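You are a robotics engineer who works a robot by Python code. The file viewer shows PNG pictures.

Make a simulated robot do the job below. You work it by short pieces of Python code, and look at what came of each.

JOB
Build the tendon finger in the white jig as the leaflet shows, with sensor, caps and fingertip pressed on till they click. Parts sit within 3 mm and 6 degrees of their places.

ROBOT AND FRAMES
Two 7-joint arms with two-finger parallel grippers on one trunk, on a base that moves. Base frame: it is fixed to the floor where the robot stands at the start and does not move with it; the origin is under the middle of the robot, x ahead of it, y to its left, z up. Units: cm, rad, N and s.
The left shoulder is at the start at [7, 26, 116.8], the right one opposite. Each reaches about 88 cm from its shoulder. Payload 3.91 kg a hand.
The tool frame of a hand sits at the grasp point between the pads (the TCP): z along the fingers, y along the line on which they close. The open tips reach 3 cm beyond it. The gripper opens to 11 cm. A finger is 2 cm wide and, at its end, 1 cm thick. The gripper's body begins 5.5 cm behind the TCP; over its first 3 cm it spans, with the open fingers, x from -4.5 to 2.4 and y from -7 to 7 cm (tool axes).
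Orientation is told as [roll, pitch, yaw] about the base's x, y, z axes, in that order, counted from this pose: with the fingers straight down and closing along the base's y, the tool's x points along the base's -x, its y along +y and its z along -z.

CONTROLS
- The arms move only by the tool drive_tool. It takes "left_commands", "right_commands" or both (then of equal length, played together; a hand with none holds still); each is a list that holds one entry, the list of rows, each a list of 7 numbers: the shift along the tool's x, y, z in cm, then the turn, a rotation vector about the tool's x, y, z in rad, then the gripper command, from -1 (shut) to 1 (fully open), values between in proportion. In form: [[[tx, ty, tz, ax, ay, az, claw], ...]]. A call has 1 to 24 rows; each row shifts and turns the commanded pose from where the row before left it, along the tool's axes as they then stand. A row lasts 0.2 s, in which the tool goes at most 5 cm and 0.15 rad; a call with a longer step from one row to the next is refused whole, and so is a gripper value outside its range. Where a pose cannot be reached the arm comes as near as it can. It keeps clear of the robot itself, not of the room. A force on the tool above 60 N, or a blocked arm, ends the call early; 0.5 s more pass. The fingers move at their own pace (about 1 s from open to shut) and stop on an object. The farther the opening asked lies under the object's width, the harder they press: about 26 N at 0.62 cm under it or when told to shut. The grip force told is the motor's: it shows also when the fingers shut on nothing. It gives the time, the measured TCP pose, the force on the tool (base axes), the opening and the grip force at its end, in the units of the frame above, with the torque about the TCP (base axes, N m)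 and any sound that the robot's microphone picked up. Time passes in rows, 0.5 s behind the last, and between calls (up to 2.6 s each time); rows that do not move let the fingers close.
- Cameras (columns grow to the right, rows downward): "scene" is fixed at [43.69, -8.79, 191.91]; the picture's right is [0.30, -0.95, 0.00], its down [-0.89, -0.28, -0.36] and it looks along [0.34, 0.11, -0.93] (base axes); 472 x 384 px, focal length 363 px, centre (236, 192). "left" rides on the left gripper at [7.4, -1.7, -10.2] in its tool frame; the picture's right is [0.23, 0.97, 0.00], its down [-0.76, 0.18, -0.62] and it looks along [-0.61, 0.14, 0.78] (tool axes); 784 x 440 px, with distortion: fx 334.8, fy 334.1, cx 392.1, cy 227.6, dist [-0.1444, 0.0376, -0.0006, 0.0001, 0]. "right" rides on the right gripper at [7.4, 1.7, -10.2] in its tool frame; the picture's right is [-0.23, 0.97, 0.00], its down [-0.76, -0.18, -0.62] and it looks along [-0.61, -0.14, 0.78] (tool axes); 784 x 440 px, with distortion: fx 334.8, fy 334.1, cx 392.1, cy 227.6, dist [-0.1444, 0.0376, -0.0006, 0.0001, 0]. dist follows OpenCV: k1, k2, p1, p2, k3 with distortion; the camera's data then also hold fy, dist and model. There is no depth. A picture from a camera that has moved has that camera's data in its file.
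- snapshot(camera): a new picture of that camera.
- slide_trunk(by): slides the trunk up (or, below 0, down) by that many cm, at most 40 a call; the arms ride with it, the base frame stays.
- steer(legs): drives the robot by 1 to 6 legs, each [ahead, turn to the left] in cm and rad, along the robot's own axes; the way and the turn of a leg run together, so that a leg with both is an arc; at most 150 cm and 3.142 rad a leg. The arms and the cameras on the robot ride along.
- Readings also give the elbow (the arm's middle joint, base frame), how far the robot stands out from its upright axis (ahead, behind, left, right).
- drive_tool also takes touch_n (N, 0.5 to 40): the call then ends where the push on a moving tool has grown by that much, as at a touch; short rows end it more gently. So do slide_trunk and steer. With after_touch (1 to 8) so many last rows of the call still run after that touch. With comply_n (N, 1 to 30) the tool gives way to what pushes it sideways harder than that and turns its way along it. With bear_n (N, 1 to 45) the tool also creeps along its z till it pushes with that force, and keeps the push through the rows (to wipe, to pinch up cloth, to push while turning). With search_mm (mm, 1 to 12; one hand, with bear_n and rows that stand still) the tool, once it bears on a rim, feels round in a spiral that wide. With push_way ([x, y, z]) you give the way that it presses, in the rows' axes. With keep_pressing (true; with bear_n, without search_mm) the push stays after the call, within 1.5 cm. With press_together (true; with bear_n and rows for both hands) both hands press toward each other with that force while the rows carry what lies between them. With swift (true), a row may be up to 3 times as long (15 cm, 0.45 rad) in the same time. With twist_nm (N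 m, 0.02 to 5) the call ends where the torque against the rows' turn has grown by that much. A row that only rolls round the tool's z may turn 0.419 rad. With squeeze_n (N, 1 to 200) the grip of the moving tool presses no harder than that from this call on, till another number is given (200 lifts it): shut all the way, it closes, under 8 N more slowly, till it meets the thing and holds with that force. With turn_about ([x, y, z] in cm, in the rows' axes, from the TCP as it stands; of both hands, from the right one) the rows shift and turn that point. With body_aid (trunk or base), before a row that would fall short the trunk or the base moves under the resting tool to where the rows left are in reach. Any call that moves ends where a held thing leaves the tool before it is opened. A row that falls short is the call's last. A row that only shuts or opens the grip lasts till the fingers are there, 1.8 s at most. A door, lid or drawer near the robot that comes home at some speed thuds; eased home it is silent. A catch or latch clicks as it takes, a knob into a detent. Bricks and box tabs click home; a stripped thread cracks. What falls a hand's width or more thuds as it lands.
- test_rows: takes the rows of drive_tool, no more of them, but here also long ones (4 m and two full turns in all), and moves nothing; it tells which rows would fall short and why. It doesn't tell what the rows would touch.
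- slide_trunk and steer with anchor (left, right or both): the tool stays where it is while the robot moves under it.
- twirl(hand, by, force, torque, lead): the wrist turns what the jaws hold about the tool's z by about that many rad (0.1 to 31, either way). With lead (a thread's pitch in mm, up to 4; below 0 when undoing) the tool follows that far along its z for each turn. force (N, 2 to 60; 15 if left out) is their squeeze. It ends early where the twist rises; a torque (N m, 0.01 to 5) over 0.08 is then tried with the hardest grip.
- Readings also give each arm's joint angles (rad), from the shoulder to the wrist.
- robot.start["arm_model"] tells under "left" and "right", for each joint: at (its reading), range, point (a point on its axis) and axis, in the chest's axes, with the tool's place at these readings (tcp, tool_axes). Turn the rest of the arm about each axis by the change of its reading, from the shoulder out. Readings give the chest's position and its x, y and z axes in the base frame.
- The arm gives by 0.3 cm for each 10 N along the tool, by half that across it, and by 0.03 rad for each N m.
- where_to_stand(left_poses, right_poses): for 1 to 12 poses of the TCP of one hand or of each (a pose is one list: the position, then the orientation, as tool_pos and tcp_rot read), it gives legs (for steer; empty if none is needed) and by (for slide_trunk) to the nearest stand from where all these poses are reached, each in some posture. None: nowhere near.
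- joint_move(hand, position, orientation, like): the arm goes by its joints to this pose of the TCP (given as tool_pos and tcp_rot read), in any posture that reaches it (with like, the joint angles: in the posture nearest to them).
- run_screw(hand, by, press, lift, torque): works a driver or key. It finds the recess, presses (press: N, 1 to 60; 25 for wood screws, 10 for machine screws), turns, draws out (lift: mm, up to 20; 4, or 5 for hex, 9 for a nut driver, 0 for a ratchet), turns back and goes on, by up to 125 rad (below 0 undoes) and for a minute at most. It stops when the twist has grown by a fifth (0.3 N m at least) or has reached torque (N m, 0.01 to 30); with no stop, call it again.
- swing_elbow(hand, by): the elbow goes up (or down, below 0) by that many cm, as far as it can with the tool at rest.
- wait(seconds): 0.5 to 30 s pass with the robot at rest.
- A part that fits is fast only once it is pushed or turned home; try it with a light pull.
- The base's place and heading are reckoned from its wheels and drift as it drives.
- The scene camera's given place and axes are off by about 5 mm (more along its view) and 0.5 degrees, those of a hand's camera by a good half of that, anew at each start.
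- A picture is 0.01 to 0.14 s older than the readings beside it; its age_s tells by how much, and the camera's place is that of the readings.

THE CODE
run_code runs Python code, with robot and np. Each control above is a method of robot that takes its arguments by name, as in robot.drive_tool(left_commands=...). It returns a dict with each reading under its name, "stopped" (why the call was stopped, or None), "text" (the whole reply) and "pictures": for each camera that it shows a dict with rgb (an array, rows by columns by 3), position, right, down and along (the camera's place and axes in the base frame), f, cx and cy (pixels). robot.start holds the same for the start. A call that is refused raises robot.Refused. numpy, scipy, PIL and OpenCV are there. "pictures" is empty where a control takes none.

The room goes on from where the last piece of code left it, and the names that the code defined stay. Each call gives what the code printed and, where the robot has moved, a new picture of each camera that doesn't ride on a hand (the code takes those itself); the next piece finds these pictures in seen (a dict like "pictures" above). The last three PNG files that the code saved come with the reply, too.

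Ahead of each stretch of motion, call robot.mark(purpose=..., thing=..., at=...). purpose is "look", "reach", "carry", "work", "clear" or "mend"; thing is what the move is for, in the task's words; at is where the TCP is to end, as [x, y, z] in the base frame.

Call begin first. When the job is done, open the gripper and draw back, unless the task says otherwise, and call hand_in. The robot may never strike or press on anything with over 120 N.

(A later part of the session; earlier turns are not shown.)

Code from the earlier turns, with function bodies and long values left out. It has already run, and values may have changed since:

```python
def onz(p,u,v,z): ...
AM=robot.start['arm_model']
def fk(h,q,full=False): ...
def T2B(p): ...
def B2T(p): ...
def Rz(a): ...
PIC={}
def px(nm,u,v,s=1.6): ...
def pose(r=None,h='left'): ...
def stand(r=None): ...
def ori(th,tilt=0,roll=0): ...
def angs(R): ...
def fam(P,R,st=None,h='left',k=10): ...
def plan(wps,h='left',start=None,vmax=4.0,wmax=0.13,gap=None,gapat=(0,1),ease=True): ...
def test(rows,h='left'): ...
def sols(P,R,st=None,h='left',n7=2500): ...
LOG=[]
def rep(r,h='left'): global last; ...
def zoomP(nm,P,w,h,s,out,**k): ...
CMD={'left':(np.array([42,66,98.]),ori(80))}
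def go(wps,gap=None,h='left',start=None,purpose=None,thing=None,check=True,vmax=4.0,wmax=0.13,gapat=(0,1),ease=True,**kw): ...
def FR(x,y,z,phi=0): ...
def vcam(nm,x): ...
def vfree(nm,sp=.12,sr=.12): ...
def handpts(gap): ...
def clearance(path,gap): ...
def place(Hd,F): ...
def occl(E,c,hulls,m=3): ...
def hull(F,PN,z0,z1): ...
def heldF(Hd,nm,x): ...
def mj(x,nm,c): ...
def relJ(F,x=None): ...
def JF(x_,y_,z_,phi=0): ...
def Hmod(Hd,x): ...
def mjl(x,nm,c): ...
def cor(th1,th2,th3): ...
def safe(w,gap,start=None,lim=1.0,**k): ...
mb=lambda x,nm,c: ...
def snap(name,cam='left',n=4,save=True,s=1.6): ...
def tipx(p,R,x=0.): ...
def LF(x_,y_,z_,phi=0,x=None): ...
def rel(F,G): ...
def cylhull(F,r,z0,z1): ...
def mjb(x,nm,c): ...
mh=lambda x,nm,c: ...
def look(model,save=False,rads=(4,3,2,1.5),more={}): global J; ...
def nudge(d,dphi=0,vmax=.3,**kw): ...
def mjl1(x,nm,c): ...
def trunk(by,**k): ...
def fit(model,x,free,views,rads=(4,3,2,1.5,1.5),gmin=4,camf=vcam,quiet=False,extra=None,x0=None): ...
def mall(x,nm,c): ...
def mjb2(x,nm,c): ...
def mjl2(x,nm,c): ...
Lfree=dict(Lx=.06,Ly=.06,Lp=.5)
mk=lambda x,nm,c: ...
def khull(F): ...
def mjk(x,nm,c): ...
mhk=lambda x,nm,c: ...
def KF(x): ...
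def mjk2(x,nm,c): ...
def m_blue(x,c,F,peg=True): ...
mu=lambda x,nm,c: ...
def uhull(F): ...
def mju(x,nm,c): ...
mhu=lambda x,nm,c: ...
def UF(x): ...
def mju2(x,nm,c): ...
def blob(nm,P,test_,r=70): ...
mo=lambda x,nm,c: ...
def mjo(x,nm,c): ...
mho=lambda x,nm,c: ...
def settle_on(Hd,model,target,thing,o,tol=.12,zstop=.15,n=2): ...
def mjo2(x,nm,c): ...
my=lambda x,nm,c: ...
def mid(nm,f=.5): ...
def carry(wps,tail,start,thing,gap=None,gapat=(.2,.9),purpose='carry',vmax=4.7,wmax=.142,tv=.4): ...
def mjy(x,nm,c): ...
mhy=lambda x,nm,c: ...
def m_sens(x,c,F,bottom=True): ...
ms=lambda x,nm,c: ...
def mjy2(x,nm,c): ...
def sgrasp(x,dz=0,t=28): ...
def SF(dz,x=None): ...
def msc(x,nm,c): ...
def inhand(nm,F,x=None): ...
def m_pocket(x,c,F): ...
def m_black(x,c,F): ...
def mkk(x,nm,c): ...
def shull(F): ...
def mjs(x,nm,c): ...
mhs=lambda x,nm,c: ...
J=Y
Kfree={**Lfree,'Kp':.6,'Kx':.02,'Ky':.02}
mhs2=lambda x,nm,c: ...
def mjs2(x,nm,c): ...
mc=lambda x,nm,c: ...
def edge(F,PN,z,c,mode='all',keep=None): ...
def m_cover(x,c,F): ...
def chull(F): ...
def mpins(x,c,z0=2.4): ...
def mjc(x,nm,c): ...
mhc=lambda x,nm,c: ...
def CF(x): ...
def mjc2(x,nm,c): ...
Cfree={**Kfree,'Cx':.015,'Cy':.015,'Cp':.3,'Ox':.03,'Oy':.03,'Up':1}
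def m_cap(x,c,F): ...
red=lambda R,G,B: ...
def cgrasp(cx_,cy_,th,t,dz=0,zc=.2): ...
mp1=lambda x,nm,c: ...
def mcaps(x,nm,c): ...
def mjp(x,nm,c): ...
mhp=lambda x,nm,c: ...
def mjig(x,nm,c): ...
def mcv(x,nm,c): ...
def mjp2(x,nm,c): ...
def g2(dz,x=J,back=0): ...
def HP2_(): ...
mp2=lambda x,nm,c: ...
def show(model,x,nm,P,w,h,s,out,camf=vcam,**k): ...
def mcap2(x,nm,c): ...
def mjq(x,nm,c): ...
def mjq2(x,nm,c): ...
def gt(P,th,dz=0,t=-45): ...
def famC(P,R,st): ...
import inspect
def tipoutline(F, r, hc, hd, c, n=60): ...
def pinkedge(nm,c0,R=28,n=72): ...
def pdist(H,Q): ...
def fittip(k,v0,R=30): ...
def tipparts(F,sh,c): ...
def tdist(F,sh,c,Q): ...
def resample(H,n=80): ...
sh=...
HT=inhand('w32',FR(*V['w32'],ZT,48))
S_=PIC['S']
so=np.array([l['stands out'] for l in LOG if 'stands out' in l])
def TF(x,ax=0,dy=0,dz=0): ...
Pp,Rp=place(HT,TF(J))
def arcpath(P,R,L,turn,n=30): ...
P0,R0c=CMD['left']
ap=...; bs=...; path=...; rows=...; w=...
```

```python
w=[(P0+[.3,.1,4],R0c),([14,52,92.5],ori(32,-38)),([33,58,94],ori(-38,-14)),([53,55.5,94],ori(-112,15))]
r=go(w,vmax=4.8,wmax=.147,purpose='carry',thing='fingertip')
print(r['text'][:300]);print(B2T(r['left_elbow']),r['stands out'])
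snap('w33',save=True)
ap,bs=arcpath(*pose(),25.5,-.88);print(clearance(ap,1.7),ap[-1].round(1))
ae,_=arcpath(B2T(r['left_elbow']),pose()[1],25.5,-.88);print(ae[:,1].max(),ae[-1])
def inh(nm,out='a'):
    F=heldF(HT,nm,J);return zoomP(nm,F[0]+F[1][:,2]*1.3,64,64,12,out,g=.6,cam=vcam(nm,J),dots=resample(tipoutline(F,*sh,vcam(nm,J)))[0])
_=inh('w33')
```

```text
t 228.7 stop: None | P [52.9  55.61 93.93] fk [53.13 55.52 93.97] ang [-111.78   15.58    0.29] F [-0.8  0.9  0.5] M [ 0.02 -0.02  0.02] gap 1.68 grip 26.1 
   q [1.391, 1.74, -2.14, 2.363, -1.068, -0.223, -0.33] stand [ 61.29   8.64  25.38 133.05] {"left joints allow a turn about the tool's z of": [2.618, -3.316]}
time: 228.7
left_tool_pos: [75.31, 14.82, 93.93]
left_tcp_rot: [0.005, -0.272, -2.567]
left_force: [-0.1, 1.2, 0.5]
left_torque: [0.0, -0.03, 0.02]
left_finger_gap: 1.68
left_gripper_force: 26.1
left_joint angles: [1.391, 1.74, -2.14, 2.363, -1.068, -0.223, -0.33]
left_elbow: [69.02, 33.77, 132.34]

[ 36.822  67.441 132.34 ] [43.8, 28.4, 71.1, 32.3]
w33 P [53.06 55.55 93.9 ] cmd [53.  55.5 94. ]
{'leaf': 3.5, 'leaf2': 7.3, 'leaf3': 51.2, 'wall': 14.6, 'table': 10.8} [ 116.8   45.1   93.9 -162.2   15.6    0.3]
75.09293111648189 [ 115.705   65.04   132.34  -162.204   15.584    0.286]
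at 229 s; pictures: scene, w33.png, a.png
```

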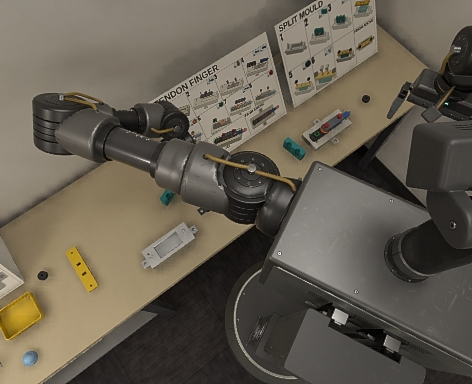

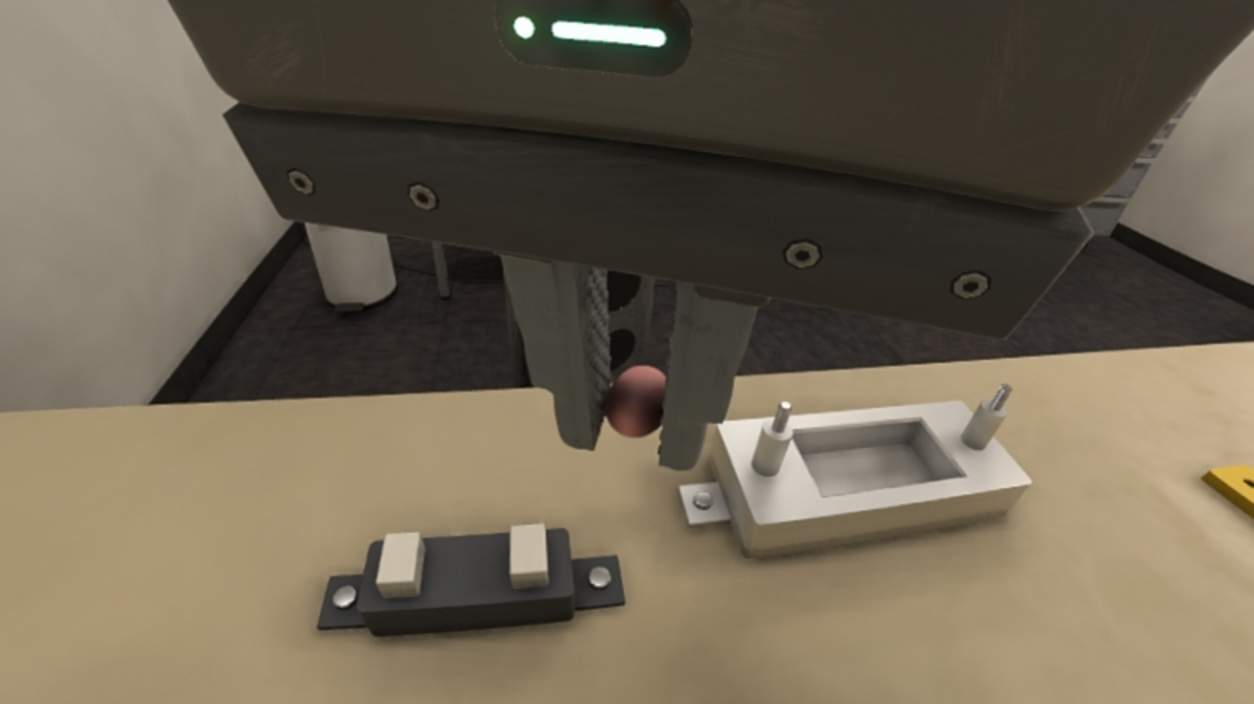

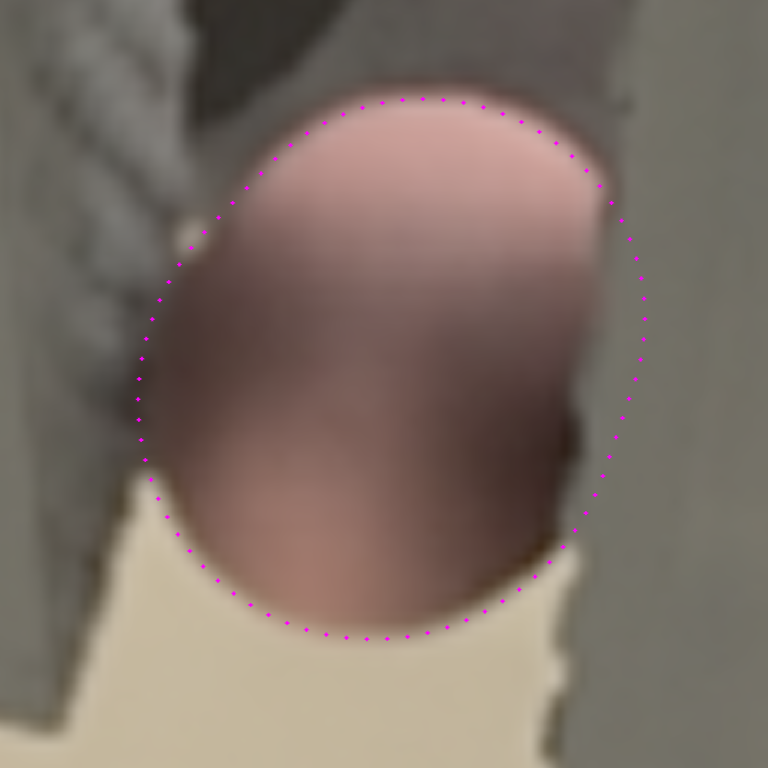

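```python
obs=[onz(*px('w33',u,v),0) for u,v in[(350,310),(445,296)]];print(obs)
assert all(np.hypot(o[0]-86,o[1]-8.7)>60 for o in obs)
robot.mark(purpose='carry',thing='fingertip',at=T2B(ap[-1][:3]).round(1).tolist())
r=rep(robot.steer(legs=[[25.5,-0.88]]))
CMD['left']=pose()
snap('w34',save=True)
```

```text
[array([120.447, -95.621,   0.   ]), array([  88.422, -102.162,    0.   ])]
t 231.6 stop: None | P [116.94  44.54  93.8 ] fk [116.93  44.67  94.  ] ang [-162.9    15.53    0.4 ] F [-0.9  0.9 -0.1] M [ 0.02 -0.03  0.  ] gap 1.68 grip 25.3 
   q [1.388, 1.74, -2.14, 2.363, -1.065, -0.225, -0.328] stand [ 85.71   8.78 -25.55 133.12] {}
w34 P [116.98  44.66  93.9 ] cmd [116.94  44.54  93.8 ]
at 232 s; pictures: scene, w34.png
```

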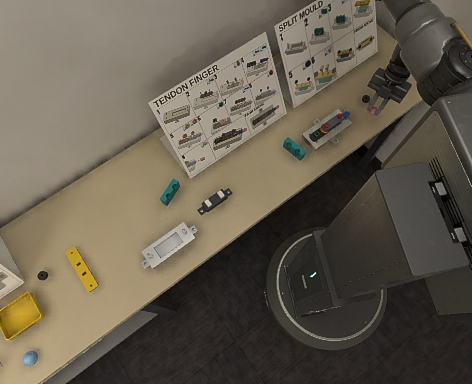

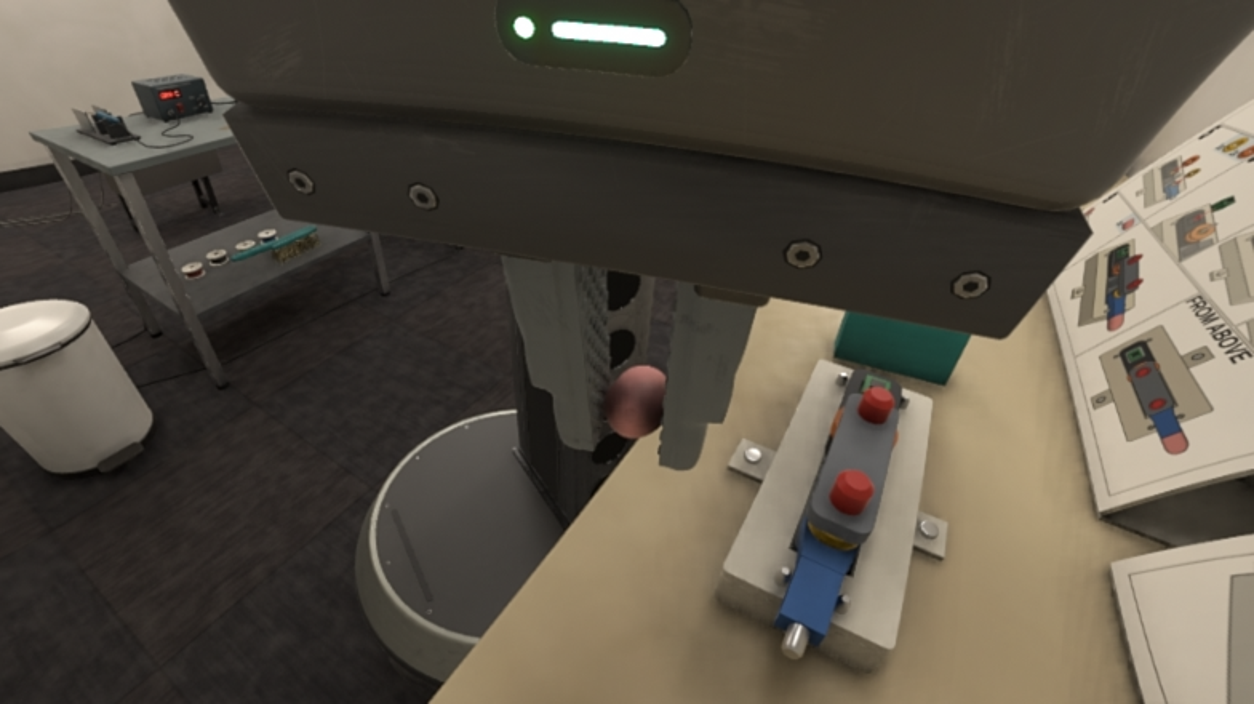

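```python
Jold=dict(J)
print({k:round(v,3) for k,v in J.items() if '_' not in k})
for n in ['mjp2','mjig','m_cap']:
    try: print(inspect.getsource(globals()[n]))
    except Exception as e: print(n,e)
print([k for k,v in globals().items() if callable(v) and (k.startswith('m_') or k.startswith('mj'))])
show(mjq2,J,'w34',[109,51,82.5],190,240,4.5,'a');
```

```text
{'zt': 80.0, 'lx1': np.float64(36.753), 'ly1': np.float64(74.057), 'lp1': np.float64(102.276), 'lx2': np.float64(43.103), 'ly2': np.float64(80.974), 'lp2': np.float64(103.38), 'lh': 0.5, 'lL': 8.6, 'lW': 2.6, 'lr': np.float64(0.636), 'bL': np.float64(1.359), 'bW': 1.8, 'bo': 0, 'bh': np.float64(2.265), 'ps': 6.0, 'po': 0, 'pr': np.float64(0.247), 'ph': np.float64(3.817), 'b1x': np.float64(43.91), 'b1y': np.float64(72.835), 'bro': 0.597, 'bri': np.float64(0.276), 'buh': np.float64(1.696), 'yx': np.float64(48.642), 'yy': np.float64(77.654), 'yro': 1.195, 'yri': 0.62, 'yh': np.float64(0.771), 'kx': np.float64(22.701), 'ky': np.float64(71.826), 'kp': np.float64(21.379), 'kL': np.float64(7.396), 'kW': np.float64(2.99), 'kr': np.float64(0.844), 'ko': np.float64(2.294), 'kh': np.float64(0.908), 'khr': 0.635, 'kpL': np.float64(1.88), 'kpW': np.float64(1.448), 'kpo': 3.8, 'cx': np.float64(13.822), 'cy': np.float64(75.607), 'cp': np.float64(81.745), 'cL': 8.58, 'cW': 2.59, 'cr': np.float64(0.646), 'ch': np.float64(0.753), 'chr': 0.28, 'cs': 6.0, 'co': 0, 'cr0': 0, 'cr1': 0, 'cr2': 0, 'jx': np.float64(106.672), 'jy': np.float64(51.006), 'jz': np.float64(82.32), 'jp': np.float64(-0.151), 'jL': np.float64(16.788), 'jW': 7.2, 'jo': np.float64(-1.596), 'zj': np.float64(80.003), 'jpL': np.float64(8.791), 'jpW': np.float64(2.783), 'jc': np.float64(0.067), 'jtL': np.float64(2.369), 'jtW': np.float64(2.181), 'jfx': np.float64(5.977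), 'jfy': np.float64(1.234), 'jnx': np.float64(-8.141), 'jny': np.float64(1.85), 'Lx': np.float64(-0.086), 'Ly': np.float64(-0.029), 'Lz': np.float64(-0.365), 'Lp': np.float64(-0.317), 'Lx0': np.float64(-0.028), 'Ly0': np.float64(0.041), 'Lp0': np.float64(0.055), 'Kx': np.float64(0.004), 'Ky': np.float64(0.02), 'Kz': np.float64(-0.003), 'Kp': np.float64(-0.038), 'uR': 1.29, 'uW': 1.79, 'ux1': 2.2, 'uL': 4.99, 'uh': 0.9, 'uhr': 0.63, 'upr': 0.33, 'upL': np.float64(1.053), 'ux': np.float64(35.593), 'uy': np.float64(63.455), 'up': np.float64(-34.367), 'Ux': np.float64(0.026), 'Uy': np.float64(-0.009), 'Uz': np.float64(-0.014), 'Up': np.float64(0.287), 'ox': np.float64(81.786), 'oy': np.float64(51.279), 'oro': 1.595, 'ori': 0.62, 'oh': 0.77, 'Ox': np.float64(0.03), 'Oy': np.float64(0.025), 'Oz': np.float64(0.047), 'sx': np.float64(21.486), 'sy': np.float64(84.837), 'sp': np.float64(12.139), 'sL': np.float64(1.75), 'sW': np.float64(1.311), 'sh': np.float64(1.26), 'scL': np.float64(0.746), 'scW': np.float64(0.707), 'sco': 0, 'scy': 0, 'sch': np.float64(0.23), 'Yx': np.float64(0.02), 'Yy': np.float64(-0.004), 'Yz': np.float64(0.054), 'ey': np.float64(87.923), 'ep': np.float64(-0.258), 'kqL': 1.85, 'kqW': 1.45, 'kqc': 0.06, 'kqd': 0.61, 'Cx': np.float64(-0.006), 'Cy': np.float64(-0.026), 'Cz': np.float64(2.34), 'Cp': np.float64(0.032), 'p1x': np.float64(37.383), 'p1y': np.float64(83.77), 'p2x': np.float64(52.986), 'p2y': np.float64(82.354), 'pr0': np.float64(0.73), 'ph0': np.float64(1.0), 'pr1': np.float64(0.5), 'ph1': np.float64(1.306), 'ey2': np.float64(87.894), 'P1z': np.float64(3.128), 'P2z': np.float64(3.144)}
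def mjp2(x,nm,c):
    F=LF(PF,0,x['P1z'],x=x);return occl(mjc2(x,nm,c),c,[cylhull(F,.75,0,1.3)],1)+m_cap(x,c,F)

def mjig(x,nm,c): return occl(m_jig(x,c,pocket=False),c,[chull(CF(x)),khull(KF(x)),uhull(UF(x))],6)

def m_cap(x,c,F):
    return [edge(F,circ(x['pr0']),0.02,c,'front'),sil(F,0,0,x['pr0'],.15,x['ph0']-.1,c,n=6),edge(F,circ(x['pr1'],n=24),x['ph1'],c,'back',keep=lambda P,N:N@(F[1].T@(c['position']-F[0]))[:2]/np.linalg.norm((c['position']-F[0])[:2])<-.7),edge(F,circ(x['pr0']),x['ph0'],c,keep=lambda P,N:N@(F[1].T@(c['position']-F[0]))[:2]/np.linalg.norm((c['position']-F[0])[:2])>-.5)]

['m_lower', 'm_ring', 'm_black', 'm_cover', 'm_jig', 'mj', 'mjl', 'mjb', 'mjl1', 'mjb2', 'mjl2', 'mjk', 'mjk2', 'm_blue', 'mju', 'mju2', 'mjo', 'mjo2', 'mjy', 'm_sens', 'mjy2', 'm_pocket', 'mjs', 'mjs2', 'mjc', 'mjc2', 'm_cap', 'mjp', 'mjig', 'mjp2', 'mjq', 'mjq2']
at 232 s; pictures: a.png
```

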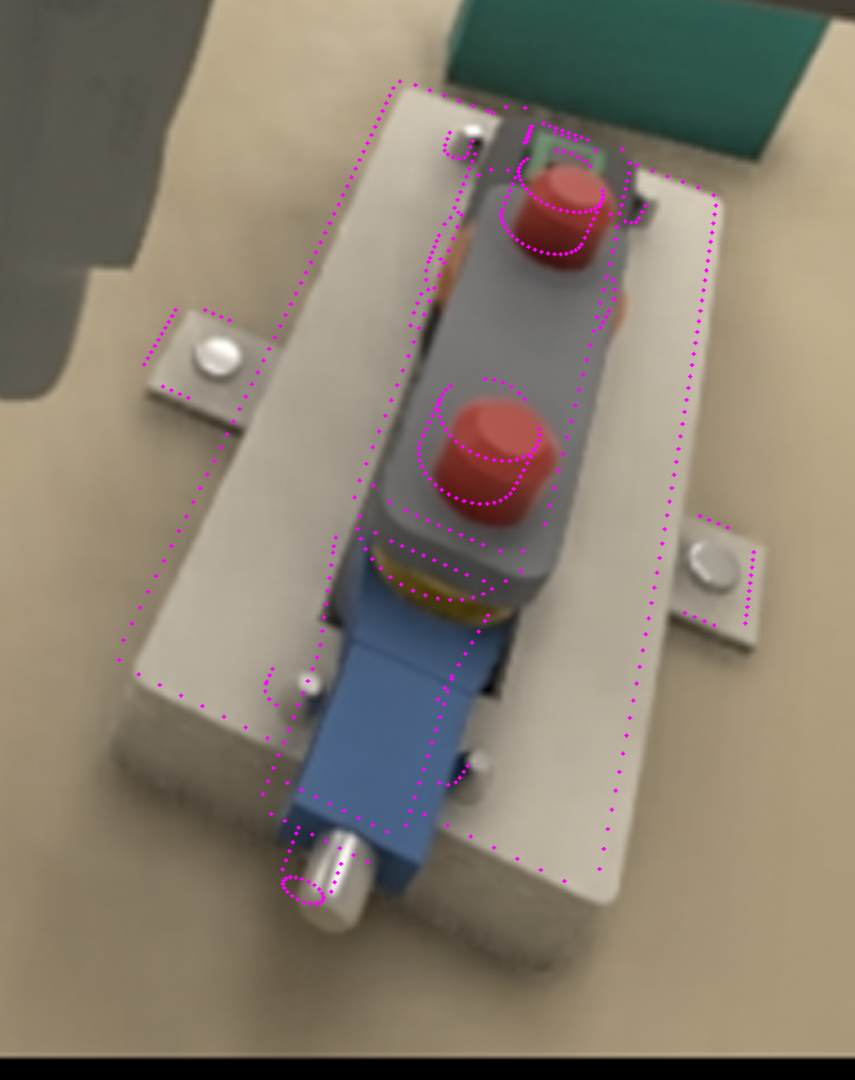

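```python
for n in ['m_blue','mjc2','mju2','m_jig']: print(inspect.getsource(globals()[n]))
print(Lfree,Kfree,Cfree)
J=dict(Jold);J.update({'w34_0':-.1,'w34_1':-.22})
J=fit(mjig,J,vfree('w34',.4,.4),['w34'],rads=(5,4,3,2,1.5))
J=fit(mjq2,J,{**vfree('w34',.4,.4),'Lx':.06,'Ly':.06,'Lp':.5,'Up':1.5,'upL':.1,'upr':.05},['w34'],rads=(4,3,2,1.5,1.5))
show(mjq2,J,'w34',[109,51,82.5],190,240,4.5,'a');show(mjq2,J,'w34',[114.6,51.3,82.9],60,60,14,'b');zoomP('w34',[114.6,51.3,82.9],60,60,14,'c');
```

```text
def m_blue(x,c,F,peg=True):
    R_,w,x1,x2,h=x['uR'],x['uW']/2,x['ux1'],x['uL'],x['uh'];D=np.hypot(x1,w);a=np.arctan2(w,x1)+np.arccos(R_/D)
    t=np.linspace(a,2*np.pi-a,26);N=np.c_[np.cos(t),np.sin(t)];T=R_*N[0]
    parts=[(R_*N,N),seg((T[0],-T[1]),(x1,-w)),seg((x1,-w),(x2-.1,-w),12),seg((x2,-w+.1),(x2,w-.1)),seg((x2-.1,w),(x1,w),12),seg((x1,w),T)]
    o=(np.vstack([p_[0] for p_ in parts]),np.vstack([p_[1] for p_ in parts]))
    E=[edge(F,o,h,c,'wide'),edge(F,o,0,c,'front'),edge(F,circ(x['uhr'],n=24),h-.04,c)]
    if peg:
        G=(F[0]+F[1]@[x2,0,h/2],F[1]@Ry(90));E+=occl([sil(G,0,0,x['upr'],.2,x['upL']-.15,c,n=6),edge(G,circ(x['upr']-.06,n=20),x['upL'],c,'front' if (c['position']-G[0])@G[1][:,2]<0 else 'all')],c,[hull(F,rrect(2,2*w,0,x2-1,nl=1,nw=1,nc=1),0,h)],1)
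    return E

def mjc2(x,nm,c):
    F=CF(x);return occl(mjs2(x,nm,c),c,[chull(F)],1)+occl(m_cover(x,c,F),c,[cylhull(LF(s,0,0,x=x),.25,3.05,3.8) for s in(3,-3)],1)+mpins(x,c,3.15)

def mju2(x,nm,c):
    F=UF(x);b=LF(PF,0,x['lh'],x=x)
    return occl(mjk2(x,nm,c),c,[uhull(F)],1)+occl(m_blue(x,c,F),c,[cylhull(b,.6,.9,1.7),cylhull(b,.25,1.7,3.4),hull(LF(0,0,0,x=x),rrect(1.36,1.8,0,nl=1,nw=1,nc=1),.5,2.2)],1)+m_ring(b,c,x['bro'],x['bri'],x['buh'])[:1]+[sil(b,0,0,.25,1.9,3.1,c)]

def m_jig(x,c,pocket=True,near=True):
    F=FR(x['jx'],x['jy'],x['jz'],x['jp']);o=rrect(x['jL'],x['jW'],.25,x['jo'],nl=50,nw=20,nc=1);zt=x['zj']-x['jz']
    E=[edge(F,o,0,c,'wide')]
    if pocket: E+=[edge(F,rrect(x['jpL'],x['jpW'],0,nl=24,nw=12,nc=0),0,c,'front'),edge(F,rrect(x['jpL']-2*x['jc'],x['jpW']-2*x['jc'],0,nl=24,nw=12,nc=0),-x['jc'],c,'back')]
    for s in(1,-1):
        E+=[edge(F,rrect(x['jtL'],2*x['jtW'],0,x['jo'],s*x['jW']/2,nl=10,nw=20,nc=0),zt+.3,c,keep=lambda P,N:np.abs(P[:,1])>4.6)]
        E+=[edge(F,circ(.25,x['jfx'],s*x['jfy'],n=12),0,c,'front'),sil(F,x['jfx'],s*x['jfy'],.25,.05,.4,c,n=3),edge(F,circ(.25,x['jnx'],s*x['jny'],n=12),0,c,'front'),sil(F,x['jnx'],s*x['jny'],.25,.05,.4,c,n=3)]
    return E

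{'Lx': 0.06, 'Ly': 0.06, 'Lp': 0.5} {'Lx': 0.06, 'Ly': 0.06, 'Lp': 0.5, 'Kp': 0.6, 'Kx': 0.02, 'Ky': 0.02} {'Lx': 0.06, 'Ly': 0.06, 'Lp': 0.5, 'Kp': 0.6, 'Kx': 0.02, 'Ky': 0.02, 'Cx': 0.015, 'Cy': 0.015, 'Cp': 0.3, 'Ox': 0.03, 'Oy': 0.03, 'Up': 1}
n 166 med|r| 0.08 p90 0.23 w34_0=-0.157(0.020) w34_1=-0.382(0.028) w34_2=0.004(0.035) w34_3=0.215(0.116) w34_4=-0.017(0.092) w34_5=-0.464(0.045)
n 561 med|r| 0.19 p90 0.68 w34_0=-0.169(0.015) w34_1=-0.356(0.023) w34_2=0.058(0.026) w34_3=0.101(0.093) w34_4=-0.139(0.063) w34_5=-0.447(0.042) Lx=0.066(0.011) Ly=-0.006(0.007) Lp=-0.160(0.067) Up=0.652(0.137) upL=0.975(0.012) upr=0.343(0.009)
at 232 s; pictures: a.png, b.png, c.png
```

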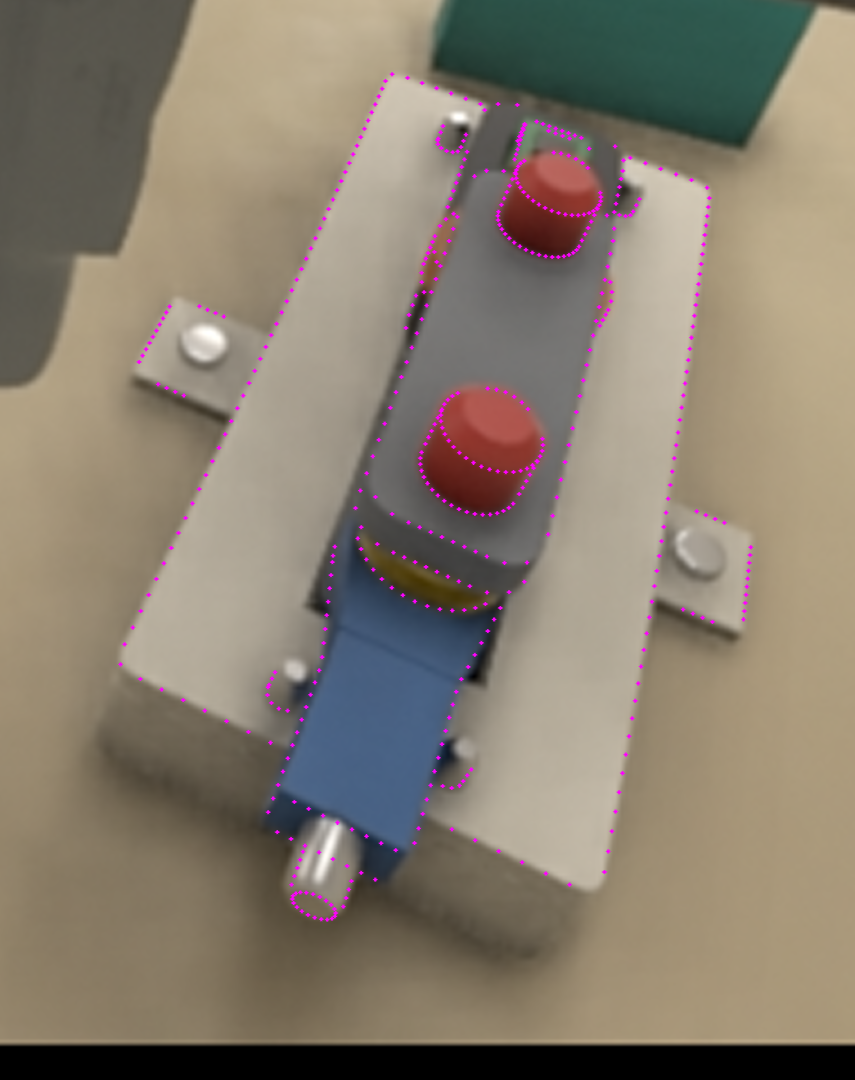

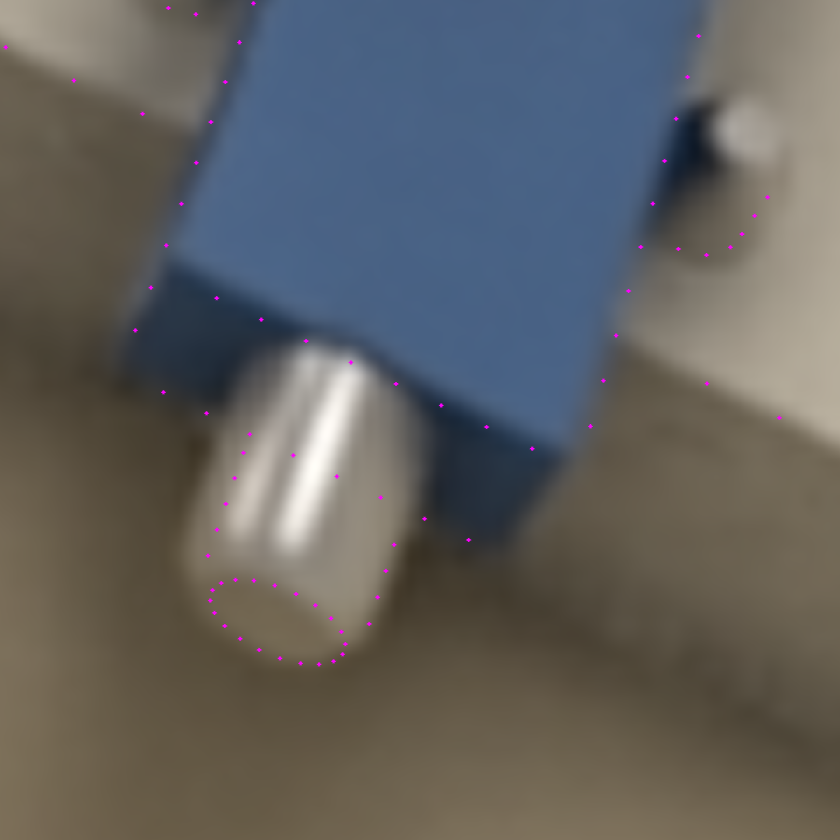

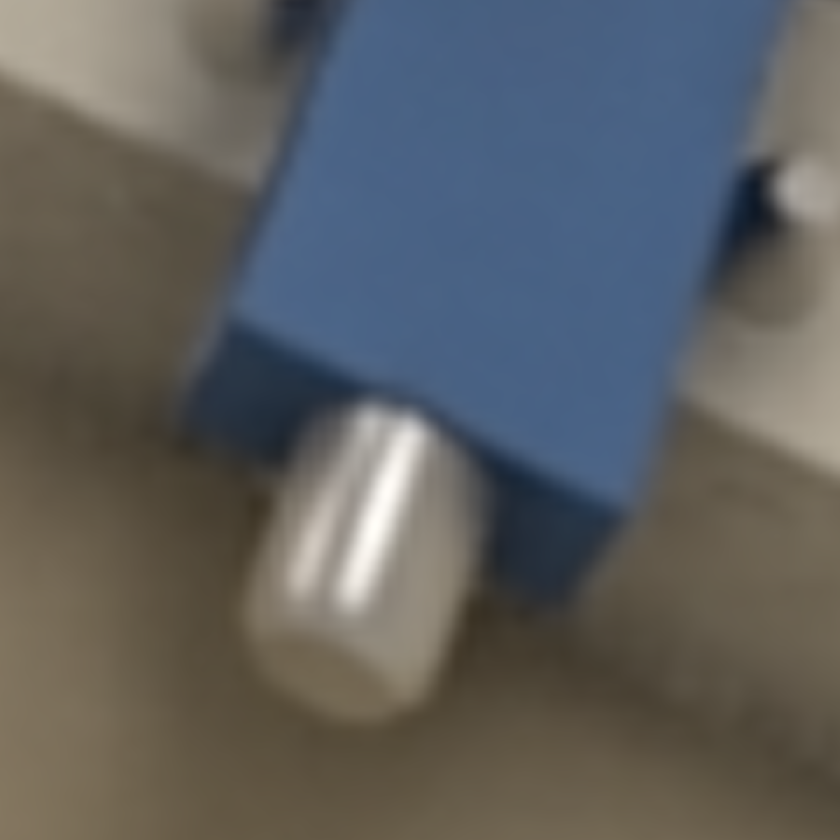

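```python
J['upr']=.39
J=fit(mjq2,J,{**vfree('w34',.4,.4),'Lx':.06,'Ly':.06,'Lp':.5,'Up':1.5},['w34'],rads=(2,1.5))
Pw=PIC['w34']['P'];dl=np.array([J['w34_0'],J['w34_1'],0]);dth=J['w34_5']
jn=Pw+Rz(-dth)@(np.array([J['jx'],J['jy'],J['jz']])-Pw-dl)
J.update(jx=jn[0],jy=jn[1],jp=J['jp']-dth,w34_0=0,w34_1=0,w34_5=0);print(jn,J['jp'])
J=fit(mjq2,J,vfree('w34'),['w34'],rads=(2,1.5))
def tpose(ax,dy=0,dz=0): return place(HT,TF(J,ax,dy,dz))
print(tpose(0)[0],angs(tpose(0)[1]))
w=[(tpose(3.3,-1.2,2.6)[0],ori(-176.5,39)),tpose(2.7)]
r=carry(w,tpose(1.5),CMD['left'],'fingertip',vmax=3,wmax=.12)
nm=look(mjig,save=True)
print(rel(heldF(HT,nm,J),TF(J)))
show(mjq2,J,nm,TF(J)[0],260,170,5,'a');_=inh(nm,'b')
```

```text
n 562 med|r| 0.19 p90 0.70 w34_0=-0.162(0.014) w34_1=-0.352(0.023) w34_2=0.052(0.025) w34_3=0.090(0.092) w34_4=-0.116(0.061) w34_5=-0.440(0.042) Lx=0.074(0.010) Ly=-0.004(0.007) Lp=-0.145(0.066) Up=0.284(0.131)
[106.783  51.279  82.32 ] 0.28852025357395117
n 561 med|r| 0.18 p90 0.69 w34_0=0.002(0.011) w34_1=0.005(0.011) w34_2=0.047(0.019) w34_3=0.073(0.054) w34_4=-0.092(0.048) w34_5=0.003(0.025)
[118.009  51.322  84.22 ] [-179.801   44.605   -0.217]
11 {'leaf': 21.1, 'leaf2': 8.6, 'leaf3': 99.0, 'wall': 29.1, 'table': 1.4}
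11 every row is in reach
t 234.0 stop: None | P [119.63  51.3   84.08] fk [119.54  51.43  84.23] ang [-179.17   44.35   -0.8 ] F [-0.4 -0.1 -0.8] M [ 0.02  0.01 -0.02] gap 1.68 grip 25.9 
   q [1.063, 1.272, -2.161, 1.578, -1.094, 0.349, -0.913] stand [ 85.7    8.73 -25.55 132.91] {"left joints allow a turn about the tool's z of": [2.094, -4.014]}
v67 P [119.62  51.41  84.17] cmd [119.51  51.33  84.22]
n 37 med|r| 0.10 p90 0.71 v67_0=-0.023(0.081) v67_1=-0.021(0.024) v67_2=0.065(0.034) v67_3=0.026(0.111) v67_4=0.082(0.104) v67_5=-0.030(0.096)
(array([ 0.003, -0.054,  1.596]), array([0.25, 0.19, 0.49]))
at 234 s; pictures: scene, v67.png, a.png, b.png
```

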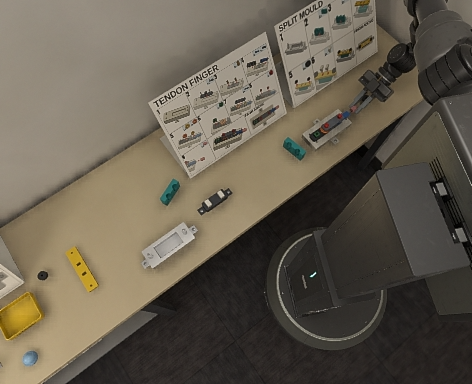

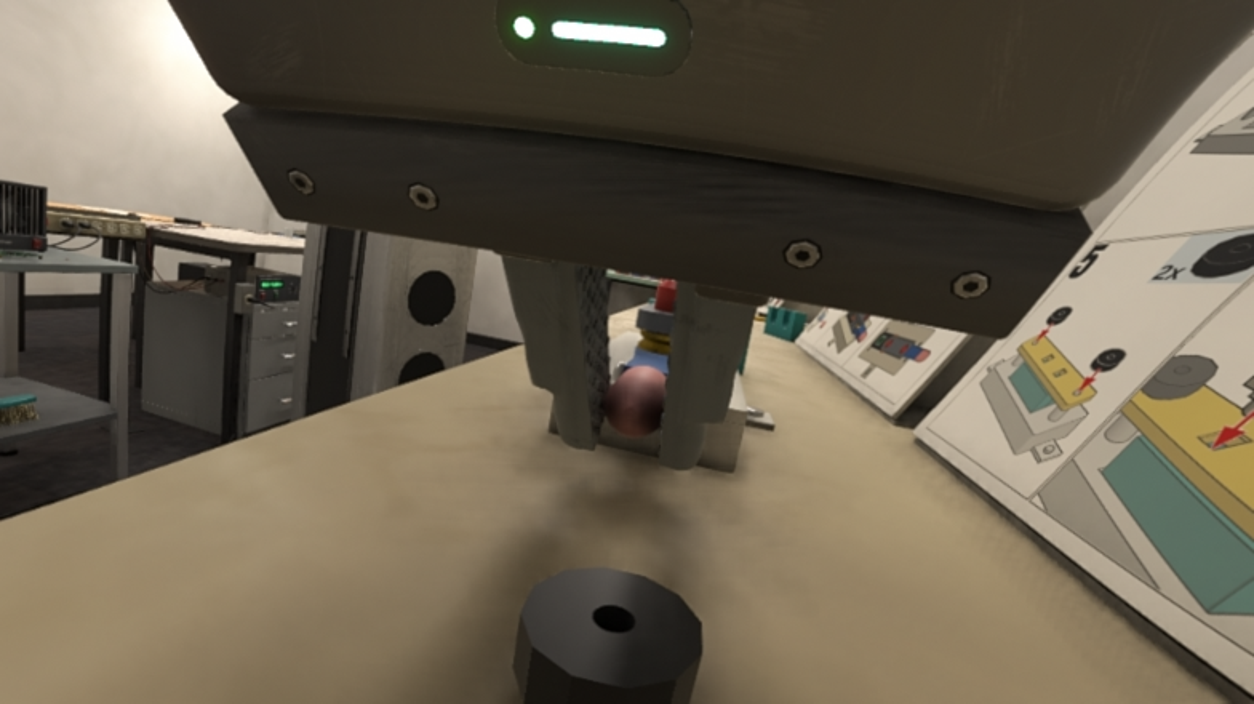

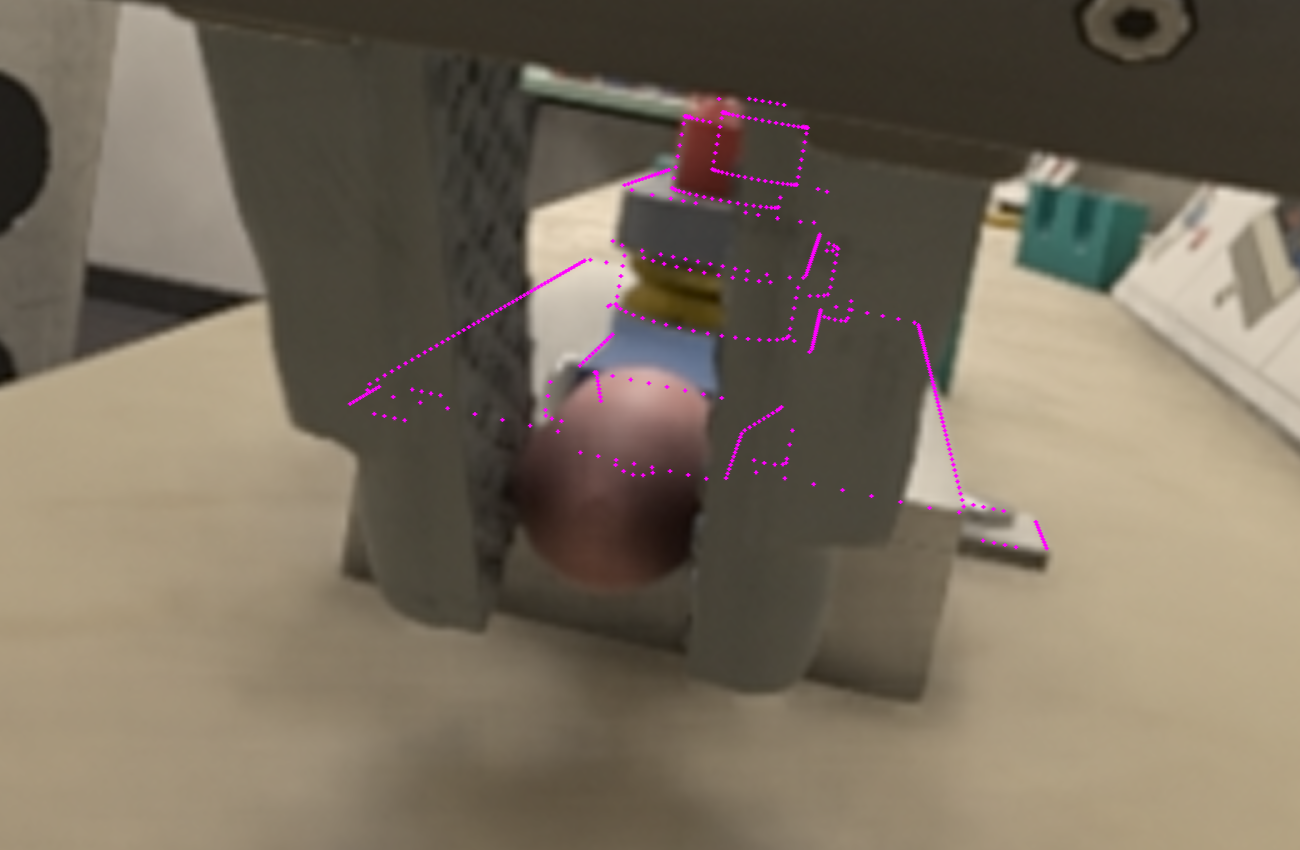

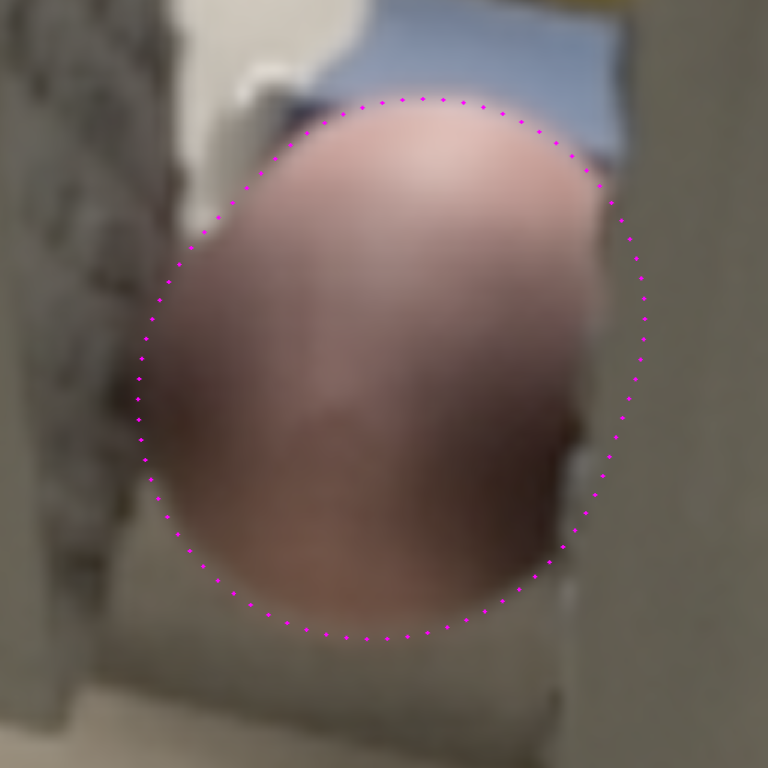

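```python
def lin(A,B,n=10):
    A,B=np.array(A,float),np.array(B,float);t=np.linspace(.08,.92,n)[:,None];return A+t*(B-A),np.tile((B-A)/np.linalg.norm(B-A),(n,1)),np.ones(n,bool)
def mjt(x,nm,c):
    F=FR(x['jx'],x['jy'],x['jz'],x['jp']);W=lambda *p:F[0]+F[1]@np.array(p);e=x['jo']+x['jL']/2;hw=x['jW']/2;zb=x['zj']-x['jz']
    E=mjq2(x,nm,c)+[lin(W(e,-hw+.3,zb),W(e,hw-.3,zb),40)]
    return occl(E,c,[cylhull(heldF(HT,nm,x),.9,0,2.2)],2)
J=fit(mjt,J,vfree('v67'),['v67'],rads=(3,2,1.5));o,a_=rel(heldF(HT,'v67',J),TF(J));print(o,a_)
assert abs(o[0])<.1 and abs(o[1])<.12
Ft=TF(J);cor=-Ft[1]@np.array([o[0],o[1],0]);AX=Ft[1][:,2];print(cor,AX)
r=nudge([cor-AX*.45,cor-AX*1.15],vmax=.2,touch_n=4,purpose='work',thing='fingertip')
nm=look(mjt);print(rel(heldF(HT,nm,J),TF(J)))
show(mjt,J,nm,TF(J)[0],200,150,6,'a');_=inh(nm,'b')
```

```text
n 142 med|r| 0.19 p90 1.11 v67_0=-0.024(0.029) v67_1=-0.035(0.014) v67_2=0.091(0.014) v67_3=0.038(0.080) v67_4=0.013(0.066) v67_5=-0.052(0.078)
[ 0.025 -0.042  1.596] [0.23 0.26 0.5 ]
[ 0.    -0.042 -0.025] [1.    0.007 0.   ]
t 235.8 stop: None | P [118.62  51.26  84.14] fk [118.62  51.35  84.28] ang [-179.17   44.35   -0.8 ] F [ 2.7 -0.7 -1.2] M [ 0.01 -0.02  0.02] gap 1.68 grip 25.7 
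   q [1.049, 1.29, -2.157, 1.613, -1.077, 0.328, -0.897] stand [ 85.74   8.72 -25.67 132.91] {"left joints allow a turn about the tool's z of": [2.094, -3.84]}
v68 P [118.68  51.31  84.18] cmd [118.36  51.28  84.2 ]
n 153 med|r| 0.24 p90 1.11 v68_0=-0.093(0.027) v68_1=0.027(0.012) v68_2=0.076(0.013) v68_3=0.082(0.077) v68_4=-0.016(0.068) v68_5=-0.010(0.075)
(array([ 0.014, -0.011,  0.589]), array([0.26, 0.32, 0.52]))
at 236 s; pictures: scene, a.png, b.png
```

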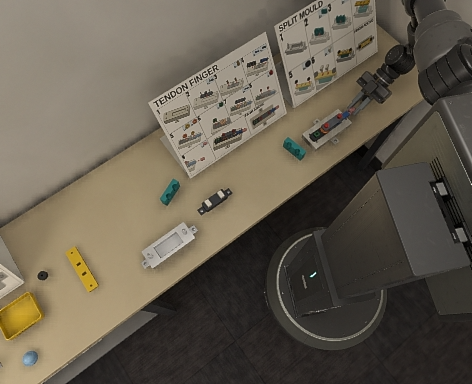

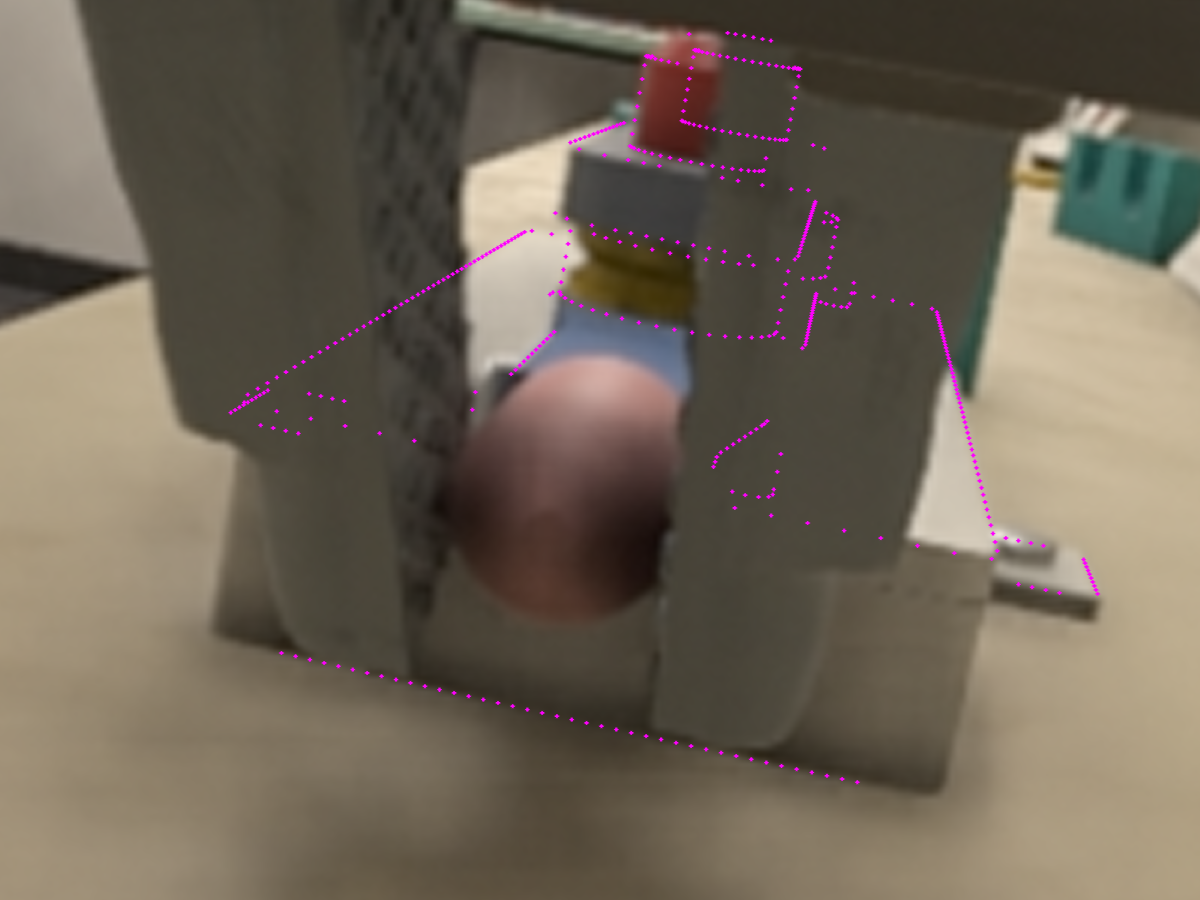

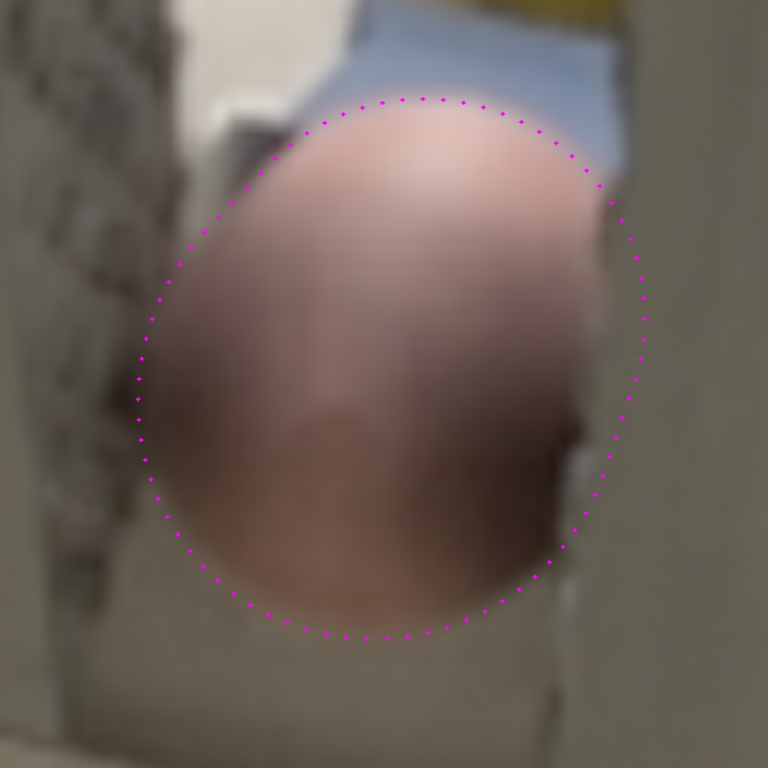

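```python
r=nudge([-AX*.9],vmax=.2,touch_n=14,purpose='work',thing='fingertip')
print(r.get('heard'))
nm=look(mjt,more={'Lx':.1});print(rel(heldF(HT,nm,J),TF(J)))
show(mjt,J,nm,TF(J)[0],200,150,6,'a');_=inh(nm,'b')
```

```text
t 237.7 stop: None | P [117.93  51.26  84.21] fk [117.97  51.32  84.23] ang [-179.69   44.35   -0.46] F [6.5 0.9 1.4] M [ 0.01 -0.08  0.  ] gap 1.68 grip 25.6 
   q [1.04, 1.3, -2.155, 1.642, -1.068, 0.309, -0.887] stand [ 85.97   8.74 -25.55 132.79] {"left joints allow a turn about the tool's z of": [2.094, -3.84], 'heard': 'snap'}
snap
v69 P [117.94  51.3   84.21] cmd [117.46  51.28  84.2 ]
n 166 med|r| 0.21 p90 0.86 v69_0=-0.158(0.023) v69_1=-0.063(0.014) v69_2=0.066(0.014) v69_3=0.083(0.076) v69_4=0.058(0.073) v69_5=0.040(0.082) Lx=-0.209(0.053)
(array([0.043, 0.075, 0.06 ]), array([0.04, 0.23, 0.32]))
at 238 s; pictures: scene, a.png, b.png
```

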